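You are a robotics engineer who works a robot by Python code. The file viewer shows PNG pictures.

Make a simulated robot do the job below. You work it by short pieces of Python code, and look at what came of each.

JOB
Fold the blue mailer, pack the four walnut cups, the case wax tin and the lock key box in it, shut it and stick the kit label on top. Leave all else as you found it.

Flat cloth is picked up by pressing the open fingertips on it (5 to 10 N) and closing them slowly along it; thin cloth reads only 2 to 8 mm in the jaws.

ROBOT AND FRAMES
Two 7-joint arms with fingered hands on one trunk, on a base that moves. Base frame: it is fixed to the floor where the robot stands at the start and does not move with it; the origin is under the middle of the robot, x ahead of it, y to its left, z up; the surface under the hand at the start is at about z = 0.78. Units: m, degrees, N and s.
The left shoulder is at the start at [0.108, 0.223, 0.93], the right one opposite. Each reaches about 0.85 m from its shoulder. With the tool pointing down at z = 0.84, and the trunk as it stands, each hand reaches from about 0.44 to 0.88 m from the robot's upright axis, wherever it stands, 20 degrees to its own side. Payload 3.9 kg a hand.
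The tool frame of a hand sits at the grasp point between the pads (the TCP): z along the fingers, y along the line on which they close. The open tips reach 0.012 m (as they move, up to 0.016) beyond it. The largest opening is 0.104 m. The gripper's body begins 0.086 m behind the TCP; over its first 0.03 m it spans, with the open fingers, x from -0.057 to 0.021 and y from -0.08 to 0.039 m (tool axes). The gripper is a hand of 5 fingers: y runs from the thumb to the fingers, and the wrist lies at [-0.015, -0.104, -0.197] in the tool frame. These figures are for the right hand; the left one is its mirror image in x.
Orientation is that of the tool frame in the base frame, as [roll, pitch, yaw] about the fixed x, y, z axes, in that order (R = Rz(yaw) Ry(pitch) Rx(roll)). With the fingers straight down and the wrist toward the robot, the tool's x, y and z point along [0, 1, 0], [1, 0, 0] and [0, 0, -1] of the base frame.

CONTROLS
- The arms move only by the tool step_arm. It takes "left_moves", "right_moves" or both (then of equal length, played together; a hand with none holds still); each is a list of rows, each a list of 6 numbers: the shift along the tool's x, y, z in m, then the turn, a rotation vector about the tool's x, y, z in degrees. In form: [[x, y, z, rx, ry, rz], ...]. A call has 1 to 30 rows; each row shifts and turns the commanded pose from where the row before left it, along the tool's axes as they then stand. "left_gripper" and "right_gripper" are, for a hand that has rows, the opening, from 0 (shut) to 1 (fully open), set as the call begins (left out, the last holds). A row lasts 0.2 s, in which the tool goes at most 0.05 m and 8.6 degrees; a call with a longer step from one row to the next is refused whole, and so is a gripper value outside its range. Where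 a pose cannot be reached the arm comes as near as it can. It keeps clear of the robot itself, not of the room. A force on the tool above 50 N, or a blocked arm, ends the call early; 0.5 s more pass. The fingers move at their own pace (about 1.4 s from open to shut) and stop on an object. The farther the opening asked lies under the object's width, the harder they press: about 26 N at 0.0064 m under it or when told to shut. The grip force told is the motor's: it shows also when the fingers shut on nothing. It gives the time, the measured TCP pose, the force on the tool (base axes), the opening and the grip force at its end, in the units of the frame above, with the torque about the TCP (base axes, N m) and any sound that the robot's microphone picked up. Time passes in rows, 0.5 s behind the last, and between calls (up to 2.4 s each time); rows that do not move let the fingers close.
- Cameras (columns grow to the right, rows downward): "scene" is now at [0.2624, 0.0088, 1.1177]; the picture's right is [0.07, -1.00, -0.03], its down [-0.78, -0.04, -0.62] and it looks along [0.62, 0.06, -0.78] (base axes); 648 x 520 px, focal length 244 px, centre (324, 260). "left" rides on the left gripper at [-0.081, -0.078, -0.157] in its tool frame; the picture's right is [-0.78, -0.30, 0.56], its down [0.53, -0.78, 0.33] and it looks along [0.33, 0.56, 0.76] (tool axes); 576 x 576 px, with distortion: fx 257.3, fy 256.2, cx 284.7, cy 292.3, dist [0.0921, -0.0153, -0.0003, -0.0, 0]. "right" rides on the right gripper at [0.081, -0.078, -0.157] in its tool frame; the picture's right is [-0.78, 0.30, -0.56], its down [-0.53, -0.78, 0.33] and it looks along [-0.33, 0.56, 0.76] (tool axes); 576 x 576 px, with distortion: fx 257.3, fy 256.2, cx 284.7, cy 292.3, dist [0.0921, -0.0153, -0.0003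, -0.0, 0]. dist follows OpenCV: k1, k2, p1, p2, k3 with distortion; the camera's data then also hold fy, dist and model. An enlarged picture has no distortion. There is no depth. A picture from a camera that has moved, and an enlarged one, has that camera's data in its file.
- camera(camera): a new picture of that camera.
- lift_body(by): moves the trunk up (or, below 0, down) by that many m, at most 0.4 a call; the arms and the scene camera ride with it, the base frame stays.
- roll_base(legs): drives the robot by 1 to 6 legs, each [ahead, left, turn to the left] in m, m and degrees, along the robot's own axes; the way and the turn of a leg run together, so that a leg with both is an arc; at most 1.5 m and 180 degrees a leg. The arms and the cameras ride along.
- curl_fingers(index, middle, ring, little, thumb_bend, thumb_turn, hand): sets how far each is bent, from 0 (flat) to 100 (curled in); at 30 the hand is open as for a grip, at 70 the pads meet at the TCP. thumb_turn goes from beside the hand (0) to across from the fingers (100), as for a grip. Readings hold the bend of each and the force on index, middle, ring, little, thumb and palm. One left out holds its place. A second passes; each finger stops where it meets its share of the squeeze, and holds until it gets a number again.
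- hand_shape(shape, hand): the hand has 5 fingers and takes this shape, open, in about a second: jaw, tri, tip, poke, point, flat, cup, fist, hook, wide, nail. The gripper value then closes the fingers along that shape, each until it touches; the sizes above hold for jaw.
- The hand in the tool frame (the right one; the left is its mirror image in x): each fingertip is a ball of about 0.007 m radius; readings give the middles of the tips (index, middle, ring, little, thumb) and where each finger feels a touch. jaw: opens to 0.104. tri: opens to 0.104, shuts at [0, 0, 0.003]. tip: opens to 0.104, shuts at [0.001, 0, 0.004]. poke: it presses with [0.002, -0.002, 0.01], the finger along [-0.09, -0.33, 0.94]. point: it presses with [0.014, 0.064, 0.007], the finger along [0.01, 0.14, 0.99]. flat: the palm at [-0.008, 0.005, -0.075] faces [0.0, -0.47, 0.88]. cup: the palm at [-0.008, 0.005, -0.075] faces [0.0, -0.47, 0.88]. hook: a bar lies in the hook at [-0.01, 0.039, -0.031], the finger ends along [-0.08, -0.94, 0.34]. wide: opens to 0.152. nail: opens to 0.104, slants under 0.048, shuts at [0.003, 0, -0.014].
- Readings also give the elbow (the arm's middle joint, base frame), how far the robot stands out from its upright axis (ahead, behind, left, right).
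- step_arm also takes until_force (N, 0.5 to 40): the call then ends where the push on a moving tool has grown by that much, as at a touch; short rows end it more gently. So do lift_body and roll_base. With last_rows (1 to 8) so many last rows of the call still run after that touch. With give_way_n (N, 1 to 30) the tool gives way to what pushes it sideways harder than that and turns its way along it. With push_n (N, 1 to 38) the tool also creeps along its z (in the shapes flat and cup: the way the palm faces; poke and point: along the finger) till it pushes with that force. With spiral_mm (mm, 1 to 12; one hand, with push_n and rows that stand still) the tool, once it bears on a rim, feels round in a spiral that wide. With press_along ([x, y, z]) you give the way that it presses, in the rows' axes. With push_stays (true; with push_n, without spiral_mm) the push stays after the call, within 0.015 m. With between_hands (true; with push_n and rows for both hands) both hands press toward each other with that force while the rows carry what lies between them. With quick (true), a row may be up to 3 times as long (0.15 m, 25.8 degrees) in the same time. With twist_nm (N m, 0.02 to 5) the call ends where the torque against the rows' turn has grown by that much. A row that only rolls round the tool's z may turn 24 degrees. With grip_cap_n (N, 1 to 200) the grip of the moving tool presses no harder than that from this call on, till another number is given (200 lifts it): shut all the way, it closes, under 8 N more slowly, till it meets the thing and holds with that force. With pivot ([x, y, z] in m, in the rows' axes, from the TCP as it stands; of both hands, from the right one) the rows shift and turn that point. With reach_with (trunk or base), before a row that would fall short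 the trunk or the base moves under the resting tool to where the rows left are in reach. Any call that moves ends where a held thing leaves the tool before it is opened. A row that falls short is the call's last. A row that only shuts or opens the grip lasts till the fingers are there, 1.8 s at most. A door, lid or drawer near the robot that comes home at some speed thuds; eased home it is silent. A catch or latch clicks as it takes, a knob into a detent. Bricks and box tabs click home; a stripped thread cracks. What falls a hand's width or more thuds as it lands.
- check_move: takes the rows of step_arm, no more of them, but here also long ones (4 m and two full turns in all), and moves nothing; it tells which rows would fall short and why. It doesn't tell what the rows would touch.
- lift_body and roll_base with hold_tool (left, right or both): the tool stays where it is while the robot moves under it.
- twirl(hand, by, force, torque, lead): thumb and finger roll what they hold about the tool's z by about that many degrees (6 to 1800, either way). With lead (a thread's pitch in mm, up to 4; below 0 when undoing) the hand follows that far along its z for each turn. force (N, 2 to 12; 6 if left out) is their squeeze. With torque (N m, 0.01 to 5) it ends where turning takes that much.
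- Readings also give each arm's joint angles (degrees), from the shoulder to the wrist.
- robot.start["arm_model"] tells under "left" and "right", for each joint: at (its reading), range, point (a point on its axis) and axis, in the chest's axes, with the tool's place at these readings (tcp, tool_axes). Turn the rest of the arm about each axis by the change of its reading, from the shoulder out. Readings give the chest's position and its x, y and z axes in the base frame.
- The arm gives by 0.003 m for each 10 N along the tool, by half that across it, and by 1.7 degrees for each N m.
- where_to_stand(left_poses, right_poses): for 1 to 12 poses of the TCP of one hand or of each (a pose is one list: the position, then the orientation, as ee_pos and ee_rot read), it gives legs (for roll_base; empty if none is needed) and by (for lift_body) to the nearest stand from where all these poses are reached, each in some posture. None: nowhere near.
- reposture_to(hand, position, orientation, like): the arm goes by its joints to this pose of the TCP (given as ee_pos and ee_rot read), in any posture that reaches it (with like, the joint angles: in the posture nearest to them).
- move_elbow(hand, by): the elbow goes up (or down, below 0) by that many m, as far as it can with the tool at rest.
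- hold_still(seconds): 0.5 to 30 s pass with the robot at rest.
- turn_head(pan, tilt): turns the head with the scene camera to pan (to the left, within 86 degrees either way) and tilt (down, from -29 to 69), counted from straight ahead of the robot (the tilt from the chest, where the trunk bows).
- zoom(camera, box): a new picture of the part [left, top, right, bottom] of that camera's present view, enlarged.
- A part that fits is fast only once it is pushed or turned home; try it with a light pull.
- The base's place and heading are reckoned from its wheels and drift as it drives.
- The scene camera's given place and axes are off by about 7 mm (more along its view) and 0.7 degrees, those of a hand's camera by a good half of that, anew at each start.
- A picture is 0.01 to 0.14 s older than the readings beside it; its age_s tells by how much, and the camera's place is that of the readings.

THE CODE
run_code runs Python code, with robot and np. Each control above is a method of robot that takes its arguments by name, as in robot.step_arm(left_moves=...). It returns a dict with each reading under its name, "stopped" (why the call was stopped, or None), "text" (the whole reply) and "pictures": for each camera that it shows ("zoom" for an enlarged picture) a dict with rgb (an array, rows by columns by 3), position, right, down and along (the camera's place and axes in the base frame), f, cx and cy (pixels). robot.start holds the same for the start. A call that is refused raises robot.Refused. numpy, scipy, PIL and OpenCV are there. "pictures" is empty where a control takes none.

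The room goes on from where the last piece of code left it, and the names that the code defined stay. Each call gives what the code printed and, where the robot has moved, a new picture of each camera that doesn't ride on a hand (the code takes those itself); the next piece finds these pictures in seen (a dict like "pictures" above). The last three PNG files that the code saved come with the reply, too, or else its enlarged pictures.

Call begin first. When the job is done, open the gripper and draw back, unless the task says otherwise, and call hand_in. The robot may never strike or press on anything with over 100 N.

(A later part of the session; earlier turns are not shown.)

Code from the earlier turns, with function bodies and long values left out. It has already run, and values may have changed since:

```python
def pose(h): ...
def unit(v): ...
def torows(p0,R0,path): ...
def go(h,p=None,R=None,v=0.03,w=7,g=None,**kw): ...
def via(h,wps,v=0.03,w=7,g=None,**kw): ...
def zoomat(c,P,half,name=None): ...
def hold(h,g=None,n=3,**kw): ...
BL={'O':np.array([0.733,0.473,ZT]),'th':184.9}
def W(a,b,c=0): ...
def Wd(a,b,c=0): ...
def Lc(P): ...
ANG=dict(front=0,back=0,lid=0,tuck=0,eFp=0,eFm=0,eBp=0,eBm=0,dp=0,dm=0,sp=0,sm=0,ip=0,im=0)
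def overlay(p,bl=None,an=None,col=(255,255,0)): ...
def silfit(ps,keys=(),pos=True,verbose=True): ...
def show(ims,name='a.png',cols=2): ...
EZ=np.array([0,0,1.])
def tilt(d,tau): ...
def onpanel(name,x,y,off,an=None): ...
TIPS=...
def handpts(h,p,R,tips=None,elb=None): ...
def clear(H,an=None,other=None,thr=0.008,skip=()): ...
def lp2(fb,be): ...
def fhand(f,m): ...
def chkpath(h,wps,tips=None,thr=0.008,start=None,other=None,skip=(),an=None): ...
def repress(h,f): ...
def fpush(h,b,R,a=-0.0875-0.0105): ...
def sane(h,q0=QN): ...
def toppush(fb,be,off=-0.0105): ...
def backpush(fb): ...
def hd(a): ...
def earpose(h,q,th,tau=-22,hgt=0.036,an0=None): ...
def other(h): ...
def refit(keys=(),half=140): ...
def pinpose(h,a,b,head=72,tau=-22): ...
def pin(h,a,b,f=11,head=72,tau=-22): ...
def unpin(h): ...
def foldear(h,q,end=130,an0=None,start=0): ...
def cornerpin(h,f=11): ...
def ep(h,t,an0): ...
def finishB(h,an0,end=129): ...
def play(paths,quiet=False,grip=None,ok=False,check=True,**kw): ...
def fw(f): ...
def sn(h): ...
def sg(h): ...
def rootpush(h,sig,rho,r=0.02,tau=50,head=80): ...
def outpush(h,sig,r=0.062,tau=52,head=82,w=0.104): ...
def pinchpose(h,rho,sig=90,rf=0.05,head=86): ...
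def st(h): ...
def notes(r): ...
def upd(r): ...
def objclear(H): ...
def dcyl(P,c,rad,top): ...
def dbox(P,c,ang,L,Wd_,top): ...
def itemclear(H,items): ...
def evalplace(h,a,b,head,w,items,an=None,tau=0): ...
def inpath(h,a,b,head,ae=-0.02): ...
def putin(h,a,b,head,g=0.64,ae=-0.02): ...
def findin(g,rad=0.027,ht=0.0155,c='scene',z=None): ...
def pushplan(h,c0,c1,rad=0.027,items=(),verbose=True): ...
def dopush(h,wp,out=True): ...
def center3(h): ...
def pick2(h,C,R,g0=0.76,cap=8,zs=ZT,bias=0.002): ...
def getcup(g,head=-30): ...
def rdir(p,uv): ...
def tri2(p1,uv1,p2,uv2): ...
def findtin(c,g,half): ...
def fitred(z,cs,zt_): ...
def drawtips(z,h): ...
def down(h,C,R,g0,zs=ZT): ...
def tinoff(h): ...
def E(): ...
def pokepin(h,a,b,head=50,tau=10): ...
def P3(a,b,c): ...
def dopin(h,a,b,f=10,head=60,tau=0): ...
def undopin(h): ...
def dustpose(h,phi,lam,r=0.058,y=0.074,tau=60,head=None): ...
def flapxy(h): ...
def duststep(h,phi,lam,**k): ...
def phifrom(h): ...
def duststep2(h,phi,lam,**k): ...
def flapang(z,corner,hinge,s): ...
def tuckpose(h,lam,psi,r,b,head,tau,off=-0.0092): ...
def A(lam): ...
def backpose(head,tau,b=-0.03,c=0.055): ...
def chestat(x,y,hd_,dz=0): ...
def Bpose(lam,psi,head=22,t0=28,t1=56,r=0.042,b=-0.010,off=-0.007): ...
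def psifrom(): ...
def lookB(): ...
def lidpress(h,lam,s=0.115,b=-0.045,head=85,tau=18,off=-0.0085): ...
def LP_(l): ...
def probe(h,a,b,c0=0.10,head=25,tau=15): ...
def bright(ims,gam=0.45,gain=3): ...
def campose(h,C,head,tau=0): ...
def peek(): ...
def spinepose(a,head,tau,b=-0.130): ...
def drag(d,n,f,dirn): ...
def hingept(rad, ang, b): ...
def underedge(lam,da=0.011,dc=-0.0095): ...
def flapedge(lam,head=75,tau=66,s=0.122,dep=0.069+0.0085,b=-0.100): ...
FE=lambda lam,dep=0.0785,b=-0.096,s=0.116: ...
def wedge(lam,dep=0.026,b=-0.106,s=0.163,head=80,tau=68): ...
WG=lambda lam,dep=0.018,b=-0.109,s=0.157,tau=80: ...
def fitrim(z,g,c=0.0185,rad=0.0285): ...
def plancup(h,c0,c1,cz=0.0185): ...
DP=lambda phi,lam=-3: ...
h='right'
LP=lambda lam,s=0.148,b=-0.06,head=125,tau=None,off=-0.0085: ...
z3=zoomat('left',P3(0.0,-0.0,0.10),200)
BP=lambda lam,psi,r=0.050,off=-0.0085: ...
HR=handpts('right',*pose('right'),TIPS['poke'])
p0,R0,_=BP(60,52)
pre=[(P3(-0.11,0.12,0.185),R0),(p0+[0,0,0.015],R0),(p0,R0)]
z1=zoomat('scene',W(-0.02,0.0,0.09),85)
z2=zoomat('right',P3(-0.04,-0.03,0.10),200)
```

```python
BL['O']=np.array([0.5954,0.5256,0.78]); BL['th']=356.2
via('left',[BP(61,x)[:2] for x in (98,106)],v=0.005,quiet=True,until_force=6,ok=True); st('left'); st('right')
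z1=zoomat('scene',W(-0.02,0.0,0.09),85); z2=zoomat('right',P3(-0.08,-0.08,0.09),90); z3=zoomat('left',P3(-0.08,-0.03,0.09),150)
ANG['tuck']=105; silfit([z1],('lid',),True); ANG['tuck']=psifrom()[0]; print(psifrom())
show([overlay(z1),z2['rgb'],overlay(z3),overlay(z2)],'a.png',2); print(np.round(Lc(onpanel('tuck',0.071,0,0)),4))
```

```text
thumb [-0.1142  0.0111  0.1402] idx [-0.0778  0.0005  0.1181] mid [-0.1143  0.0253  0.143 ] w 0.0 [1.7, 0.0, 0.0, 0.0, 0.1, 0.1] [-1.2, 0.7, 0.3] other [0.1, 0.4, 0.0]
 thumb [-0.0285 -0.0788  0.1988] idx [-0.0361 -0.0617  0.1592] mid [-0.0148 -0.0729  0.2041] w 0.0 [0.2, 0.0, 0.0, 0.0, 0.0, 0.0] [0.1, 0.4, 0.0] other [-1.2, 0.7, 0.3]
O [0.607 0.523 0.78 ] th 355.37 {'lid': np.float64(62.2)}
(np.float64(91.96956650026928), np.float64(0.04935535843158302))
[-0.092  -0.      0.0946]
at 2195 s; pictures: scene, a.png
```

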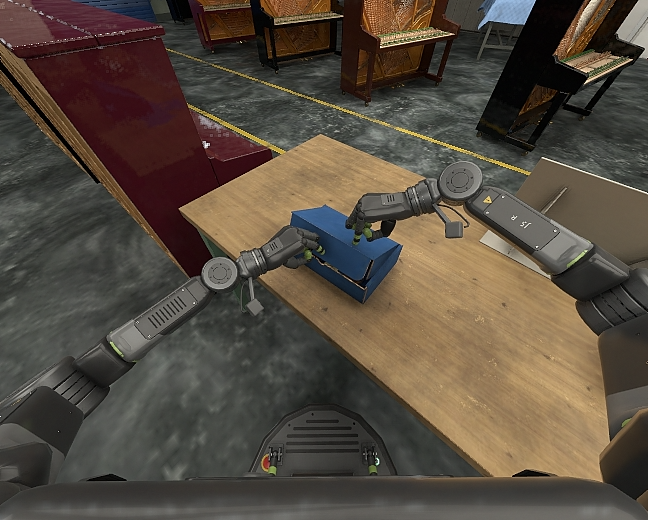

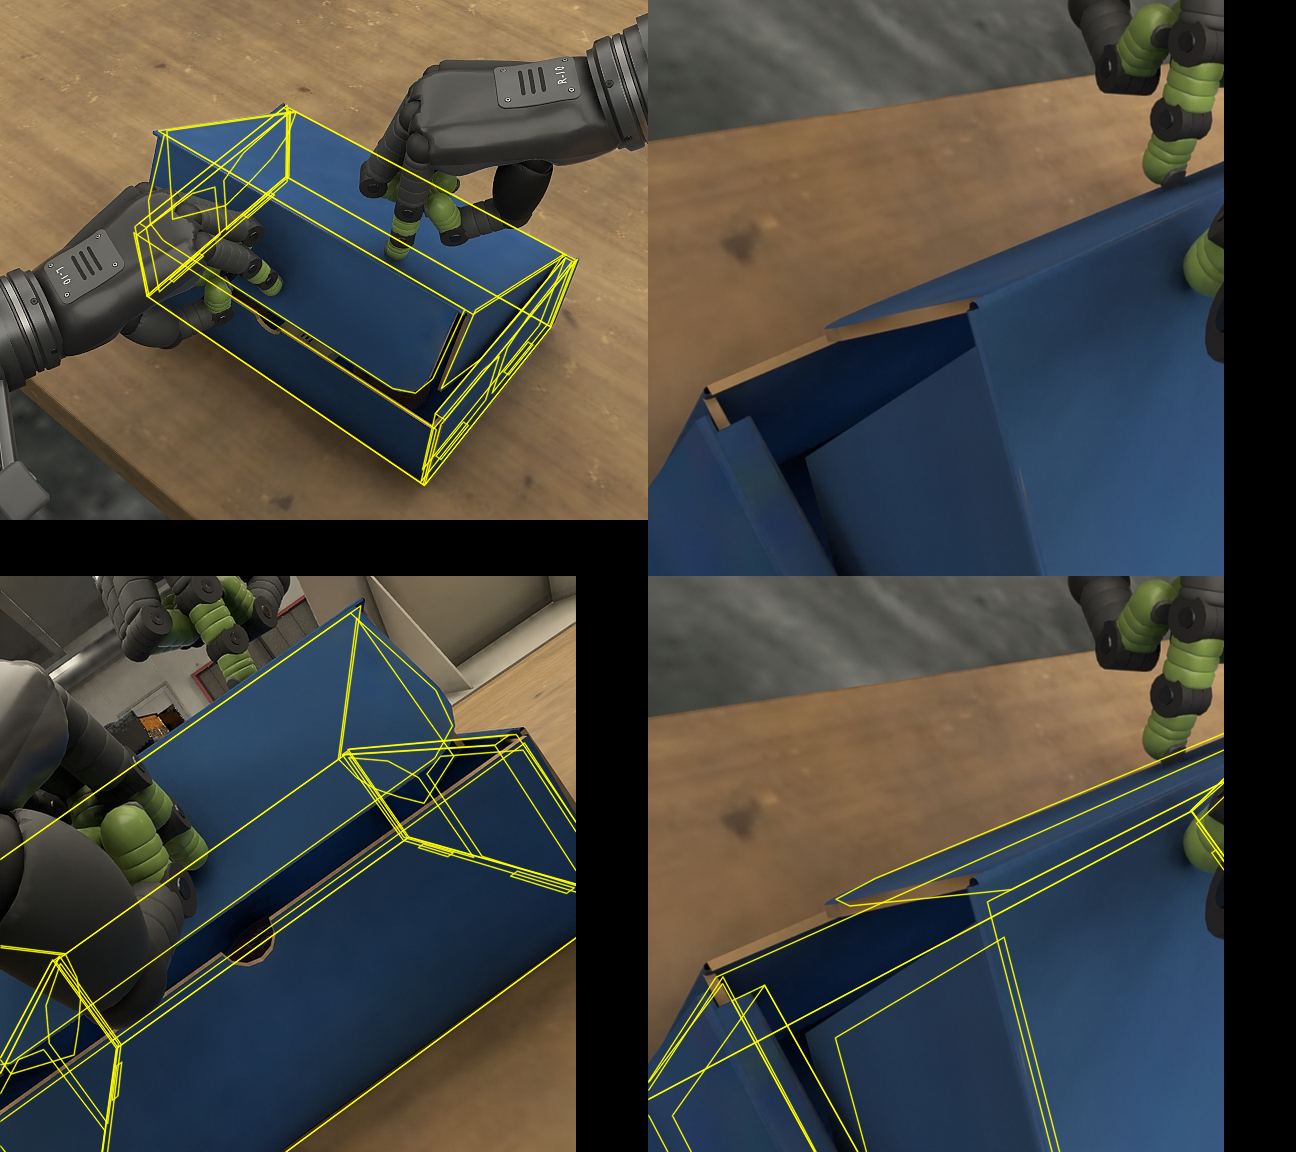

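```python
z2=zoomat('right',P3(-0.02,-0.05,0.09),220); z3=zoomat('left',P3(-0.05,-0.03,0.08),230)
silfit([z1,z2,z3],('lid',),True); ANG['tuck']=psifrom()[0]; print(psifrom())
lam=ANG['lid']
HL=handpts('left',*pose('left'),TIPS['poke'])
wp=[LP(lam,s,-0.035,120,22,-0.0115) for s in (0.14,0.08,0.032)]
print(chkpath('right',wp,tips=TIPS['poke'],thr=0.012,other=HL))
via('right',wp,v=0.015,quiet=True,until_force=3,ok=True); st('right'); st('left')
R_=pose('right')[1]; n_=-(onpanel('lid',0.03,0,-1.0)-onpanel('lid',0.03,0,0))
print(np.round(n_,3))
dirn=unit(n_+(-EZ)*0.3)
hold('right',None,8,push_n=4,push_stays=True,press_along=[float(x) for x in R_.T@dirn]); st('right'); st('left')
z1=zoomat('scene',W(-0.02,0.0,0.09),85); z2=zoomat('right',P3(-0.02,-0.05,0.09),220); z3=zoomat('left',P3(-0.05,-0.03,0.08),230)
silfit([z1,z2,z3],('lid',),True); ANG['tuck']=psifrom()[0]; print(psifrom())
show([overlay(z1),overlay(z2),overlay(z3)],'a.png',2); print(np.round(Lc(onpanel('tuck',0.071,0,0)),4))
```

```text
O [0.6066 0.5218 0.78  ] th 355.63 {'lid': np.float64(61.4)}
(np.float64(92.88856701967529), np.float64(0.051308675886839974))
{'f0d/lid': -4, 'f0d/tuck': 10, 'hands': 66}
 thumb [ 0.072  -0.053   0.1485] idx [ 0.0644 -0.0336  0.1096] mid [ 0.0862 -0.0482  0.1538] w 0.0 [0.1, 0.1, 0.0, 0.1, 0.1, 0.0] [0.2, -0.3, 0.8] other [-0.8, 0.4, 0.7]
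 thumb [-0.1256  0.0129  0.14  ] idx [-0.0918  0.003   0.1165] mid [-0.1258  0.0272  0.1428] w 0.0 [1.3, 0.0, 0.1, 0.1, 0.1, 0.0] [-0.8, 0.4, 0.7] other [0.2, -0.3, 0.8]
[-0.477  0.036 -0.878]
 thumb [ 0.0685 -0.0531  0.1444] idx [ 0.0618 -0.0336  0.1045] mid [ 0.0827 -0.0484  0.1497] w 0.0 [3.0, 0.0, 0.1, 0.0, 0.1, 0.0] [0.4, 0.4, 3.2] other [-1.0, 0.2, -0.1]
 thumb [-0.1259  0.013   0.14  ] idx [-0.0912  0.0027  0.1161] mid [-0.1261  0.0272  0.1428] w 0.0 [1.3, 0.1, 0.0, 0.0, 0.1, 0.0] [-1.0, 0.2, -0.1] other [0.4, 0.4, 3.2]
O [0.6109 0.5198 0.78  ] th 355.88 {'lid': np.float64(62.2)}
(np.float64(86.99462404483238), np.float64(0.05455963297317882))
[-0.0975 -0.      0.0974]
at 2203 s; pictures: scene, a.png
```

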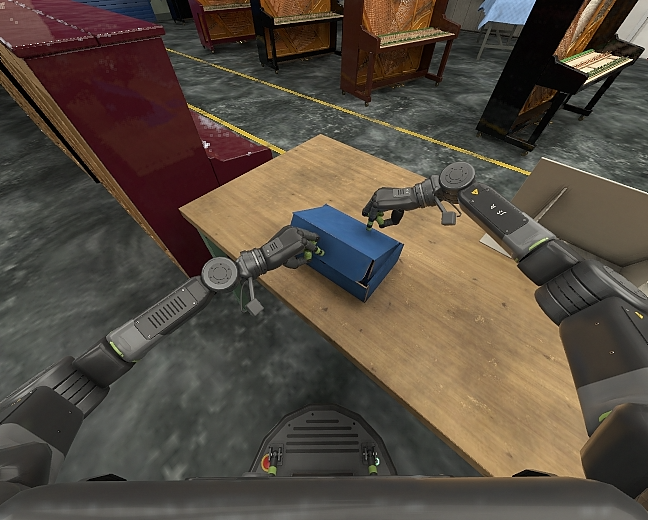

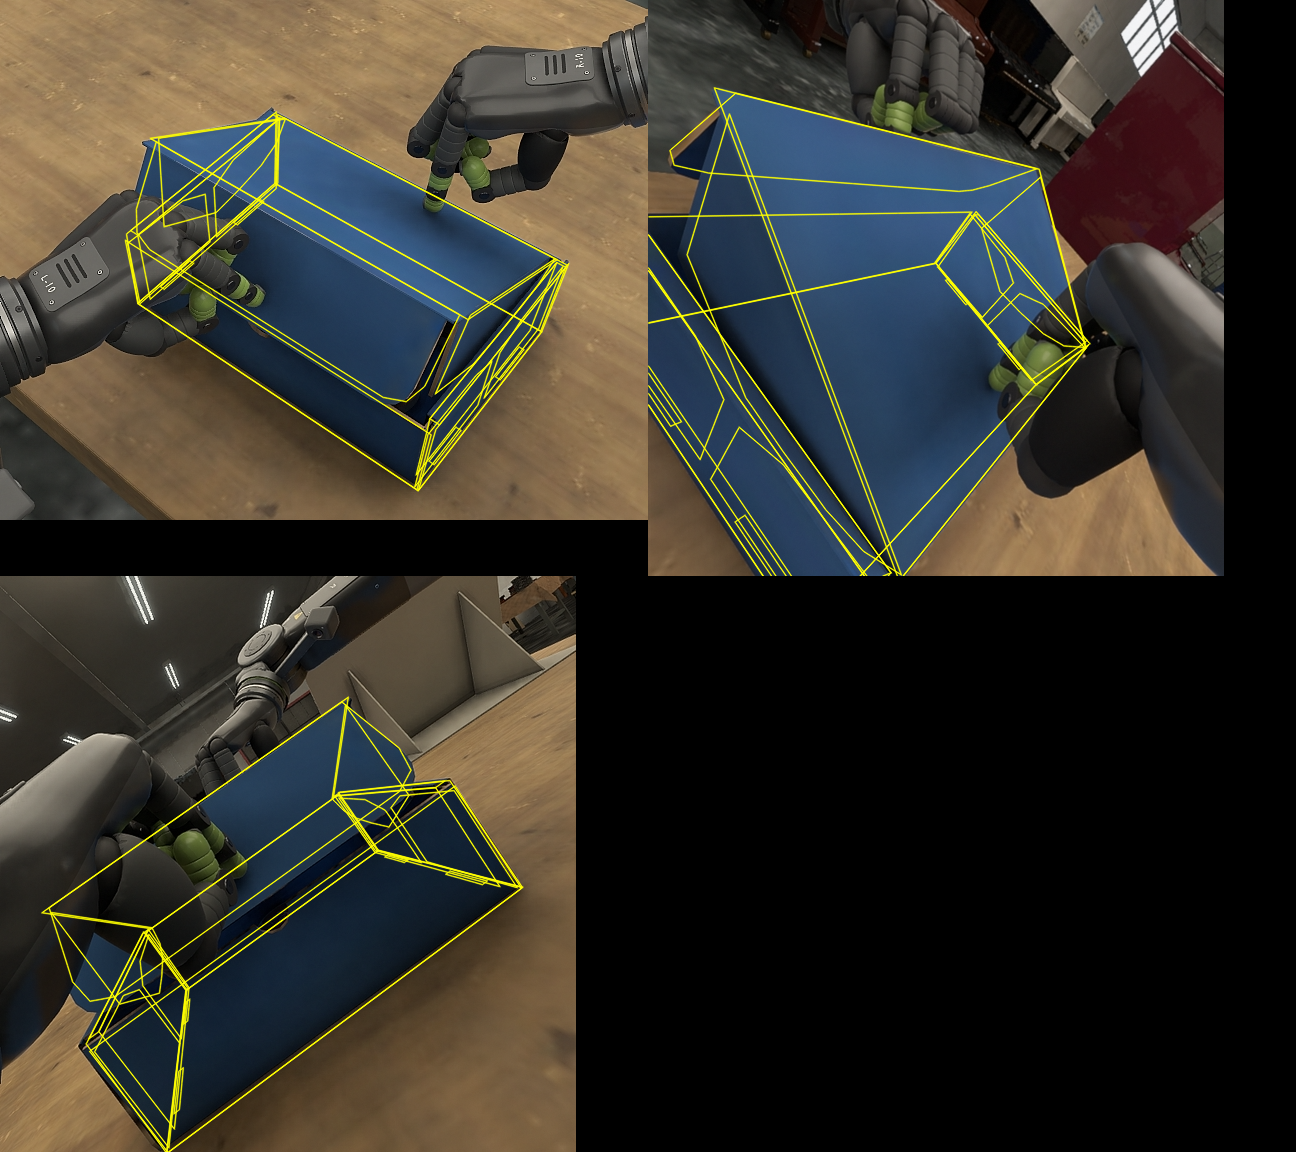

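```python
p,R=pose('left')
go('left',p+Wd(0.014,0,0.0005),R,v=0.003,quiet=True,until_force=6,ok=True); st('left'); st('right')
z1=zoomat('scene',W(-0.02,0.0,0.09),85); z3=zoomat('left',P3(-0.08,-0.06,0.09),90); z4=zoomat('scene',P3(-0.08,-0.09,0.09),28)
ANG['lid']=64; ANG['tuck']=100
silfit([z1],('lid',),True); ANG['tuck']=psifrom()[0]; print(psifrom())
show([overlay(z1),z4['rgb'],z3['rgb']],'a.png',2); print(np.round(Lc(onpanel('tuck',0.071,0,0)),4))
```

```text
thumb [-0.1167  0.0156  0.1395] idx [-0.0827  0.0057  0.1146] mid [-0.1168  0.0299  0.1423] w 0.0 [2.3, 0.0, 0.0, 0.1, 0.0, 0.1] [-2.6, -0.5, 1.1] other [-0.1, 0.7, 4.9]
 thumb [ 0.0641 -0.0518  0.1444] idx [ 0.058  -0.0333  0.1045] mid [ 0.0783 -0.0471  0.1497] w 0.0 [4.6, 0.1, 0.0, 0.1, 0.0, 0.1] [-0.1, 0.7, 4.9] other [-2.6, -0.5, 1.1]
O [0.6124 0.5219 0.78  ] th 355.82 {'lid': np.float64(62.6)}
(np.float64(99.21386447155157), np.float64(0.048188404018278445))
[-0.0838  0.      0.0898]
at 2204 s; pictures: scene, a.png
```

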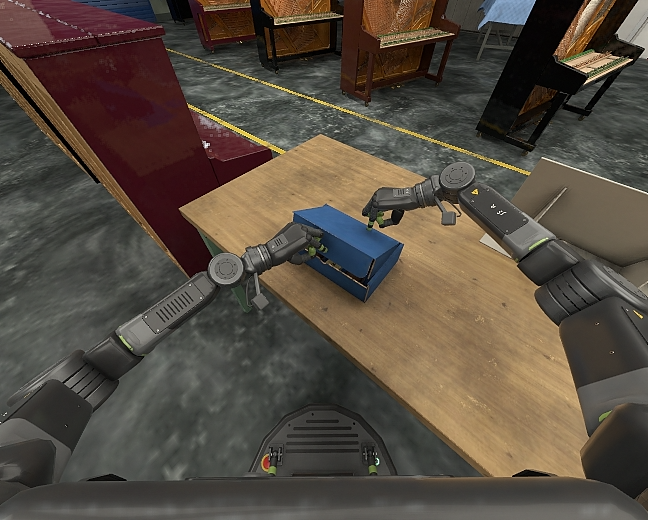

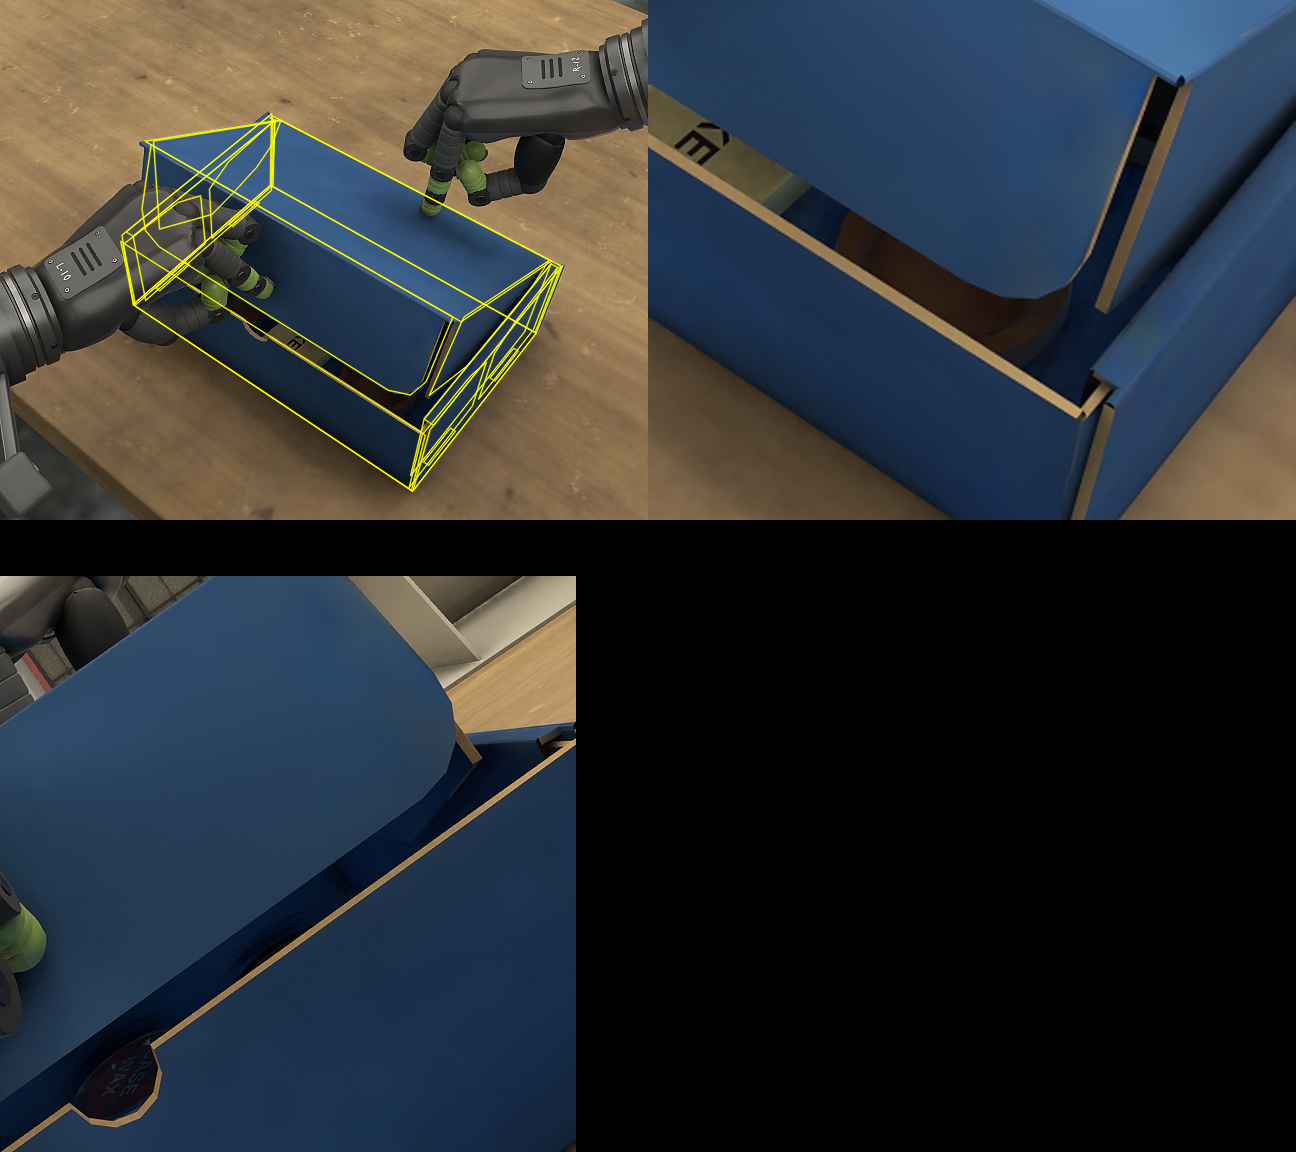

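```python
p,R=pose('left')
go('left',p+Wd(0.0065,0,-0.001),R,v=0.003,quiet=True,until_force=6,ok=True); st('left')
z4=zoomat('scene',P3(-0.08,-0.09,0.09),28)
p,R=pose('left')
go('left',p+Wd(-0.002,0,-0.013),R,v=0.003,quiet=True,until_force=6,ok=True); st('left'); st('right')
z1=zoomat('scene',W(-0.02,0.0,0.09),85); z3=zoomat('left',P3(-0.08,-0.06,0.09),90); z5=zoomat('scene',P3(-0.08,-0.09,0.09),28)
ANG['lid']=67; ANG['tuck']=105
silfit([z1],('lid',),False); ANG['tuck']=psifrom()[0]; print(psifrom())
show([overlay(z1),z4['rgb'],z3['rgb'],z5['rgb']],'a.png',2); print(np.round(Lc(onpanel('tuck',0.071,0,0)),4))
```

```text
thumb [-0.1122  0.0146  0.1386] idx [-0.0768  0.0046  0.1144] mid [-0.1124  0.0289  0.1414] w 0.0 [2.5, 0.0, 0.0, 0.0, 0.1, 0.0] [-2.5, -0.7, -0.3] other [2.3, 1.2, 2.8]
 thumb [-0.1144  0.0164  0.1259] idx [-0.0774  0.0059  0.102 ] mid [-0.1146  0.0307  0.1287] w 0.0 [2.6, 0.0, 0.0, 0.1, 0.0, 0.0] [-2.6, -0.5, -0.2] other [1.9, 0.8, 1.7]
 thumb [ 0.0642 -0.0547  0.1418] idx [ 0.0583 -0.0364  0.1019] mid [ 0.0783 -0.0501  0.1472] w 0.0 [2.8, 0.1, 0.0, 0.1, 0.0, 0.0] [1.9, 0.8, 1.7] other [-2.6, -0.5, -0.2]
O [0.6124 0.5219 0.78  ] th 355.82 {'lid': np.float64(65.5)}
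(np.float64(109.6974419504568), np.float64(0.049142902860264064))
[-0.0713  0.      0.0789]
at 2207 s; pictures: scene, a.png
```

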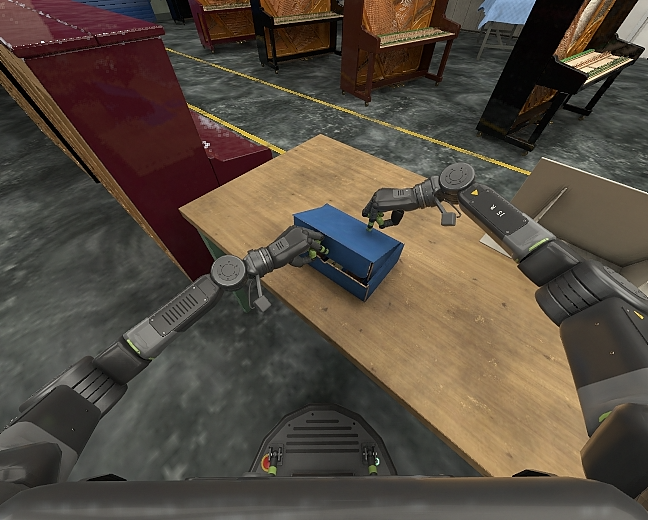

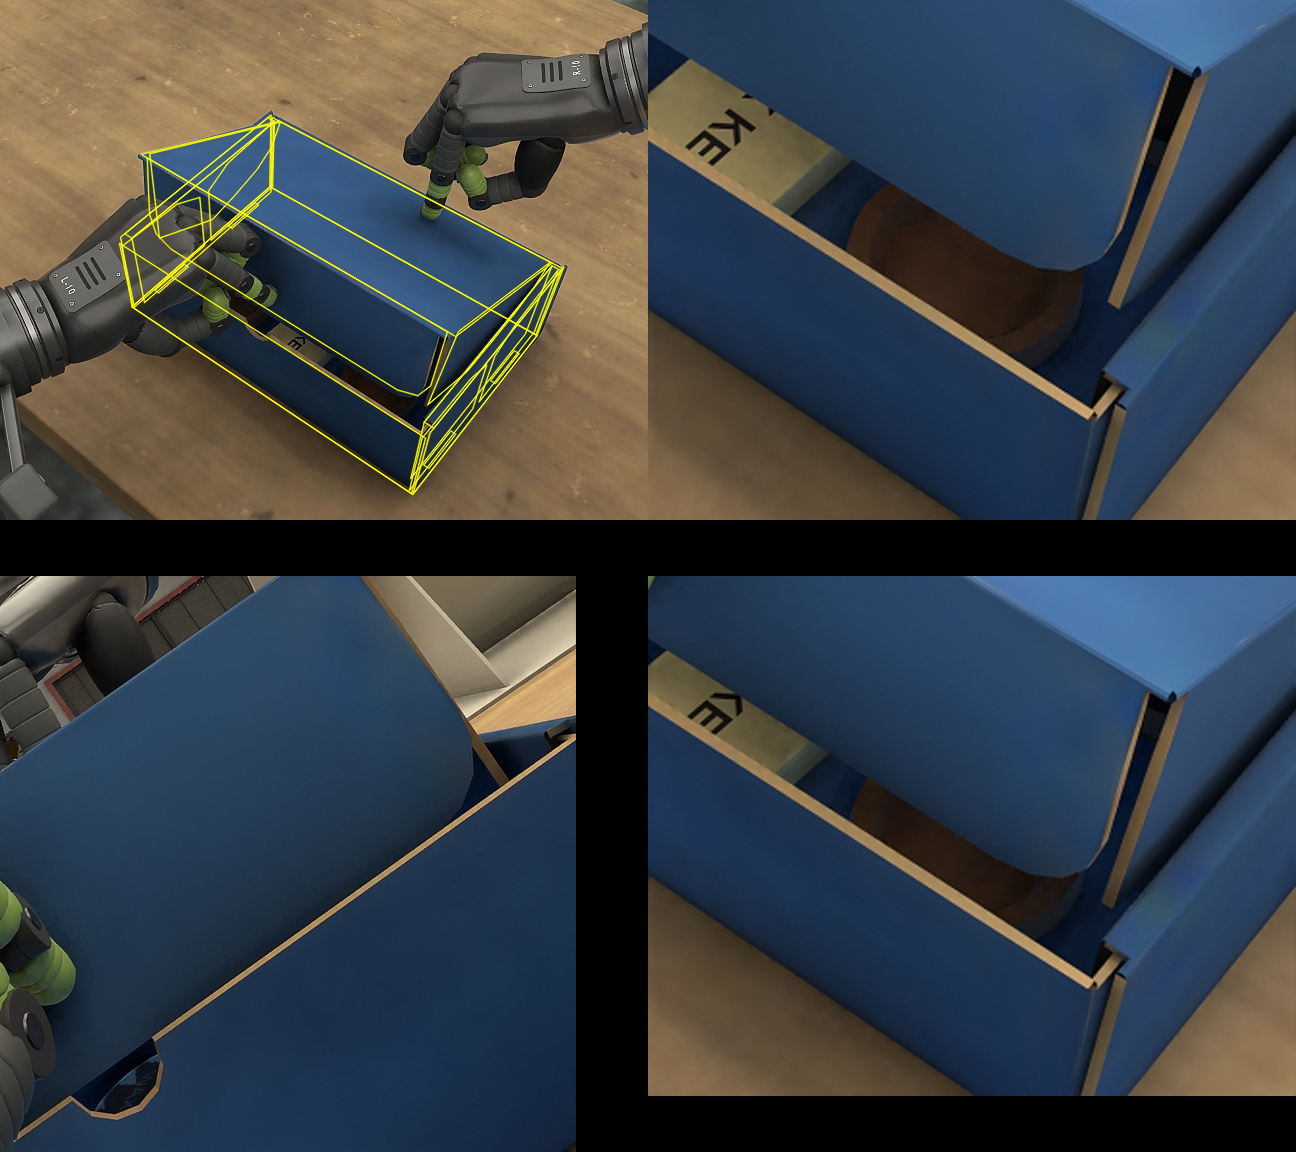

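```python
p,R=pose('left')
go('left',p+Wd(-0.004,0,-0.011),R,v=0.003,quiet=True,until_force=6,ok=True); st('left'); st('right')
R_=pose('right')[1]
hold('right',None,8,push_n=6.5,push_stays=True,press_along=[float(x) for x in R_.T@unit(-EZ+Wd(-0.3,0))]); st('right'); st('left')
z1=zoomat('scene',W(-0.02,0.0,0.09),85); z3=zoomat('left',P3(-0.08,-0.06,0.09),90); z5=zoomat('scene',P3(-0.08,-0.09,0.09),28)
ANG['lid']=70; ANG['tuck']=105
silfit([z1],('lid',),False); ANG['tuck']=psifrom()[0]; print(psifrom())
show([overlay(z1),z5['rgb'],z3['rgb']],'a.png',2); print(np.round(Lc(onpanel('tuck',0.071,0,0)),4))
```

```text
thumb [-0.1169  0.0156  0.1124] idx [-0.0816  0.0039  0.0899] mid [-0.117   0.0299  0.1152] w 0.0 [2.6, 0.1, 0.1, 0.0, 0.0, 0.1] [-2.8, 0.1, 0.7] other [0.5, -1.0, 1.7]
 thumb [ 0.0635 -0.0563  0.141 ] idx [ 0.0566 -0.0373  0.1018] mid [ 0.0776 -0.0516  0.1464] w 0.0 [2.0, 0.0, 0.0, 0.0, 0.0, 0.0] [0.5, -1.0, 1.7] other [-2.8, 0.1, 0.7]
 thumb [ 0.062  -0.0543  0.1382] idx [ 0.0538 -0.0328  0.0993] mid [ 0.0762 -0.0497  0.1435] w 0.0 [5.7, 0.0, 0.0, 0.0, 0.0, 0.1] [2.8, -1.5, 4.5] other [-3.0, 0.7, -0.2]
 thumb [-0.1164  0.0152  0.1123] idx [-0.0862  0.0062  0.0849] mid [-0.1165  0.0295  0.1151] w 0.0 [2.2, 0.0, 0.0, 0.0, 0.0, 0.0] [-3.0, 0.7, -0.2] other [2.8, -1.5, 4.5]
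O [0.6124 0.5219 0.78  ] th 355.82 {'lid': np.float64(72.5)}
(np.float64(100.73464781045958), np.float64(0.04745175315054449))
[-0.0811 -0.      0.0599]
at 2210 s; pictures: scene, a.png
```

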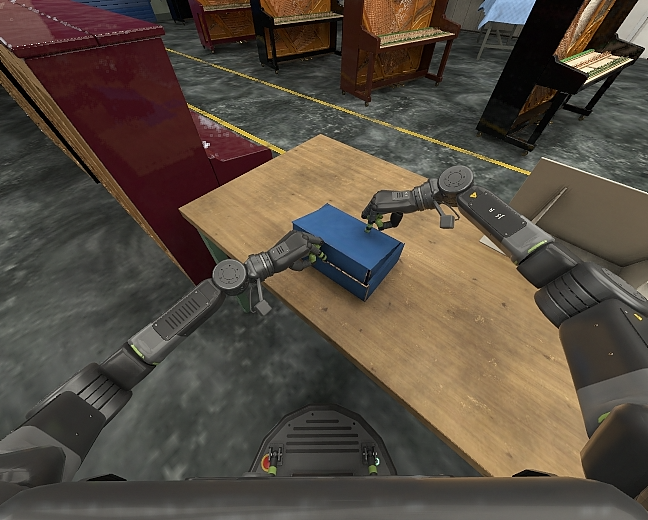

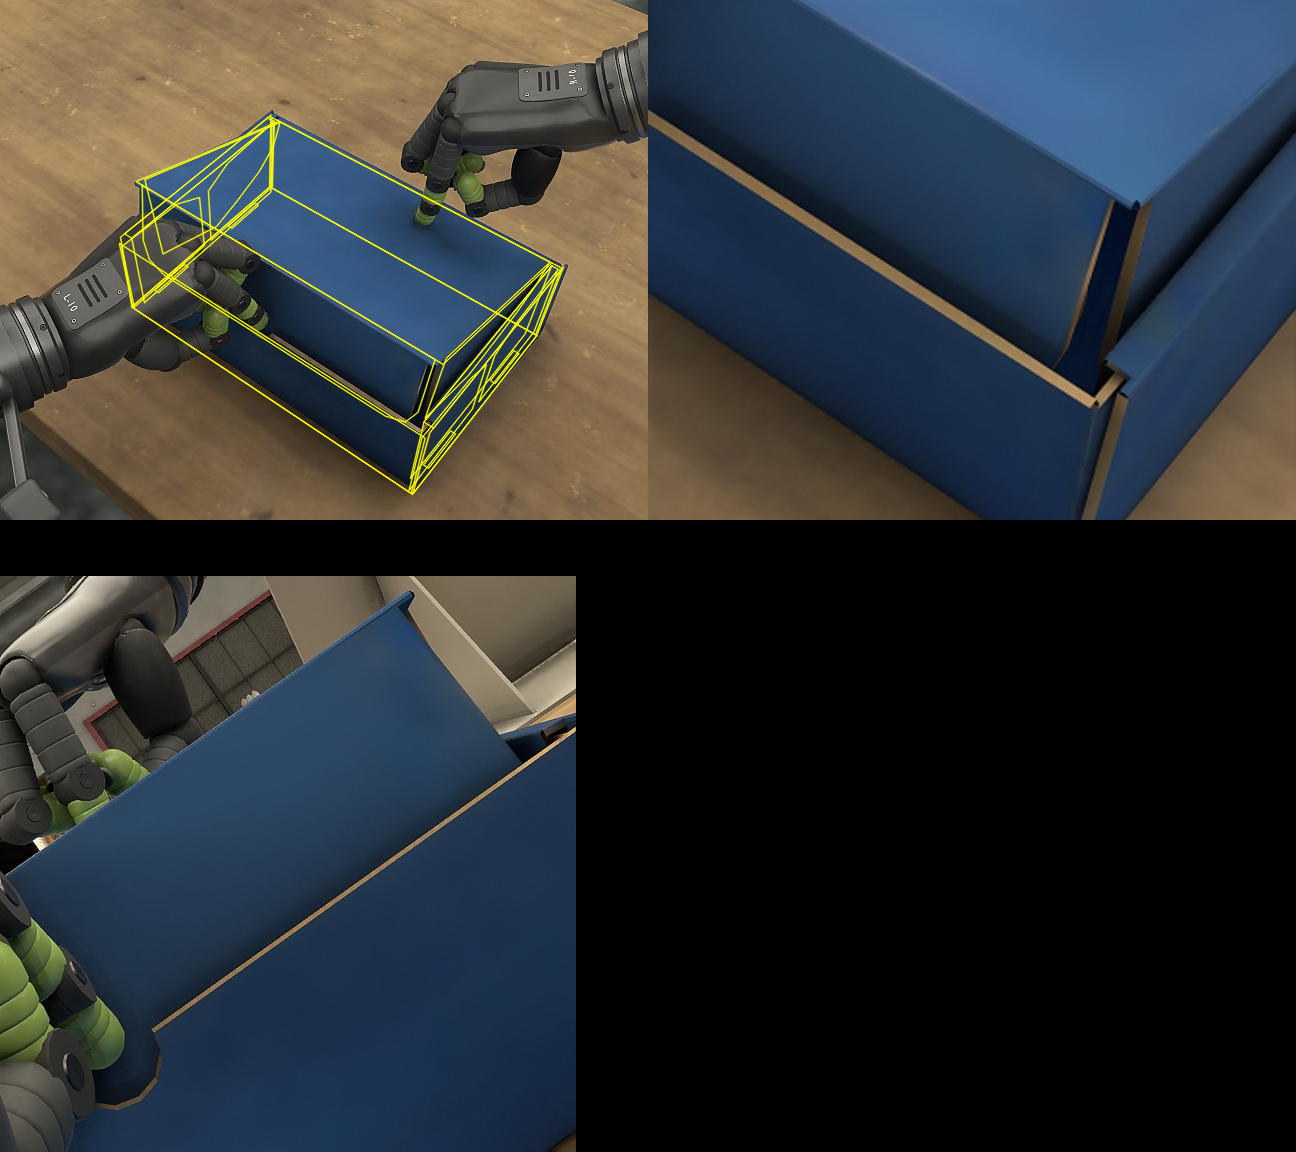

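```python
p,R=pose('left')
go('left',p+Wd(-0.008,0,0.003),R,v=0.003,quiet=True); go('left',p+Wd(-0.035,0,0.015),R,v=0.01,quiet=True); st('right'); st('left')
z1=zoomat('scene',W(-0.02,0.0,0.09),85); ANG['lid']=78; ANG['tuck']=95; silfit([z1],('lid',),True)
show([overlay(z1),z1['rgb']],'a.png',2)
HR=handpts('right',*pose('right'),TIPS['poke'])
LL=lambda lam,off=-0.0085,s=0.14,b=0.03: lidpress('left',lam,s,b,25,15,off)
lam=ANG['lid']
wp=[(P3(-0.12,0.02,0.15),LL(lam)[1]),(LL(lam,-0.03)[0],LL(lam)[1]),LL(lam,-0.014)]
print(chkpath('left',wp,tips=TIPS['poke'],thr=0.012,other=HR))
```

```text
thumb [ 0.0611 -0.0544  0.1351] idx [ 0.0529 -0.033   0.0962] mid [ 0.0753 -0.0498  0.1405] w 0.0 [5.3, 0.0, 0.0, 0.0, 0.1, 0.0] [1.6, -0.2, 5.1] other [0.2, -0.7, -0.1]
 thumb [-0.1522  0.0152  0.1274] idx [-0.1171  0.004   0.1039] mid [-0.1524  0.0294  0.1302] w 0.0 [0.1, 0.0, 0.0, 0.1, 0.0, 0.0] [0.2, -0.7, -0.1] other [1.6, -0.2, 5.1]
O [0.6163 0.5218 0.78  ] th 355.2 {'lid': np.float64(76.7)}
{'hands': 75, 'f0d/lid': 3}
at 2213 s; pictures: scene, a.png
```

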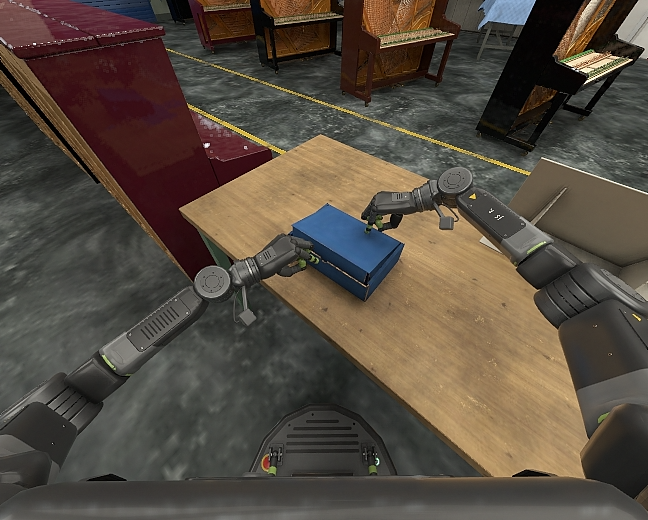

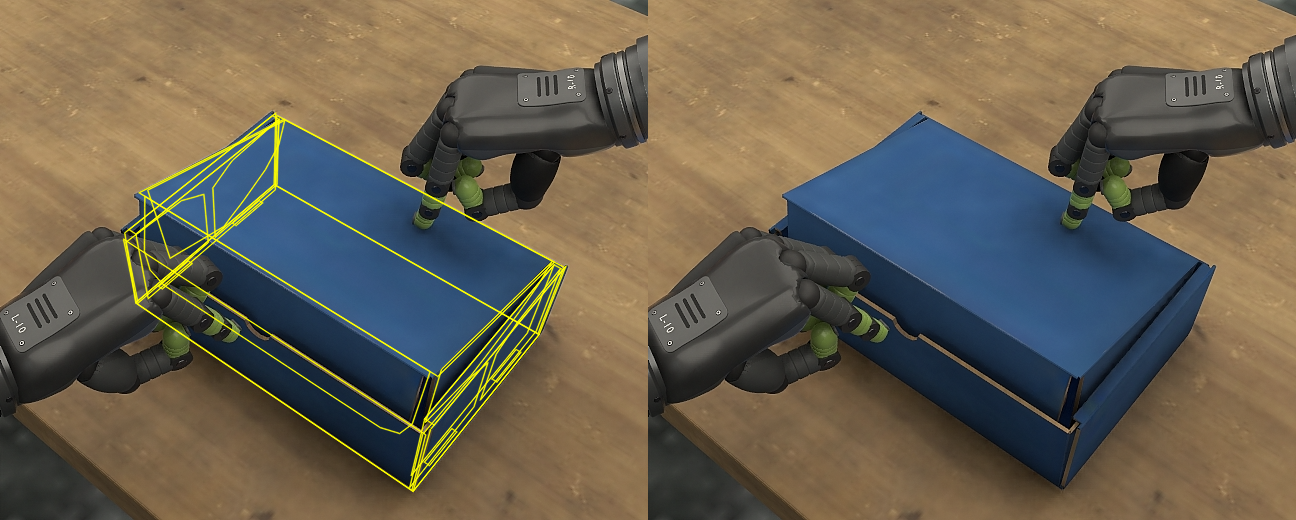

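```python
via('left',wp,v=0.02,quiet=True,until_force=4)
pr,Rr=pose('right'); 
via('left',[LL(l) for l in (lam,80,84)],v=0.005,quiet=True,until_force=5,ok=True); st('left')
go('right',pr+[0,0,0.025],Rr,v=0.008,quiet=True)
via('left',[LL(l) for l in (87,89.5)],v=0.003,quiet=True,until_force=5,ok=True); st('left')
R_=pose('left')[1]
hold('left',None,10,push_n=6,press_along=[float(x) for x in R_.T@-EZ]); st('left')
z1=zoomat('scene',W(-0.02,0.0,0.07),80); z5=zoomat('scene',P3(-0.08,-0.09,0.08),28)
show([z1['rgb'],z5['rgb']],'a.png',2)
```

```text
thumb [-0.0646  0.0331  0.1458] idx [-0.0501  0.0288  0.1048] mid [-0.0613  0.0462  0.1513] w 0.0 [0.0, 0.0, 0.0, 0.1, 0.1, 0.0] [-0.5, 0.4, 0.9] other [1.7, -0.3, 5.5]
 thumb [-0.0656  0.0351  0.1305] idx [-0.0508  0.0312  0.0896] mid [-0.0624  0.0482  0.1361] w 0.0 [0.1, 0.1, 0.0, 0.1, 0.0, 0.1] [0.2, -0.4, -0.1] other [0.2, 0.3, 0.2]
 thumb [-0.0657  0.0331  0.1246] idx [-0.0511  0.0307  0.0837] mid [-0.0625  0.0462  0.1302] w 0.0 [6.4, 0.0, 0.1, 0.1, 0.1, 0.0] [-0.9, -1.1, 7.1] other [-0.1, 0.7, -0.6]
at 2227 s; pictures: scene, a.png
```

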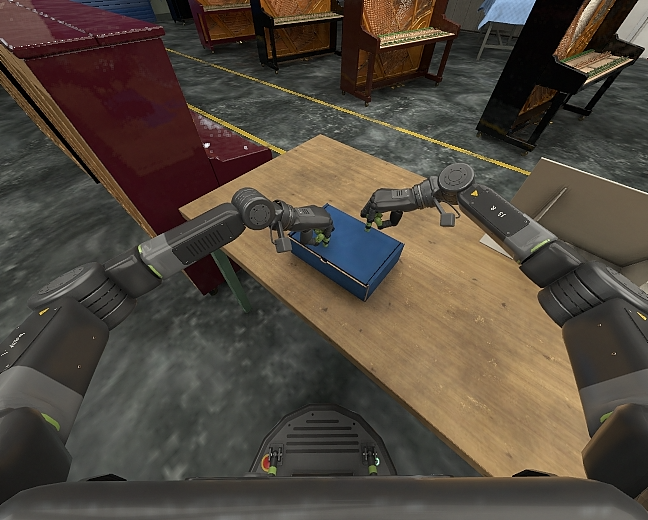

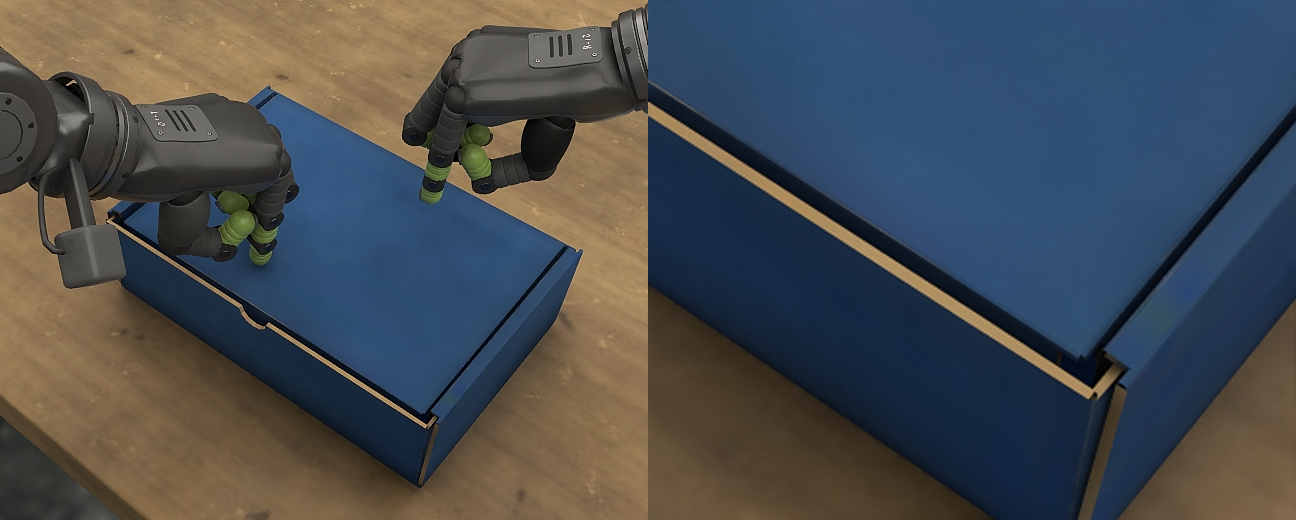

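```python
p,R=pose('left')
go('left',p+[0,0,0.006],R,v=0.003,quiet=True); go('left',p+[0,0,0.03],R,v=0.012,quiet=True)
go('left',P3(-0.16,0.10,0.13),tilt(hd(-25),45),v=0.025,quiet=True)
pr,Rr=pose('right'); via('right',[(P3(0.06,-0.12,0.135),tilt(hd(105),30)),(P3(0.03,-0.22,0.13),tilt(hd(85),45))],v=0.03,quiet=True)
robot.hold_still(seconds=3)
z1=zoomat('scene',W(-0.0,0.0,0.05),80); z5=zoomat('scene',P3(-0.08,-0.09,0.08),28); z3=zoomat('left',P3(-0.05,-0.0,0.07),200); z2=zoomat('right',P3(0.0,-0.06,0.07),180)
ANG.update(lid=90,tuck=87); silfit([z1,z2,z3],(),True)
show([z1['rgb'],z5['rgb'],z3['rgb'],z2['rgb']],'a.png',2)
```

```text
O [0.6163 0.5209 0.78  ] th 354.65 {}
at 2235 s; pictures: scene, a.png
```

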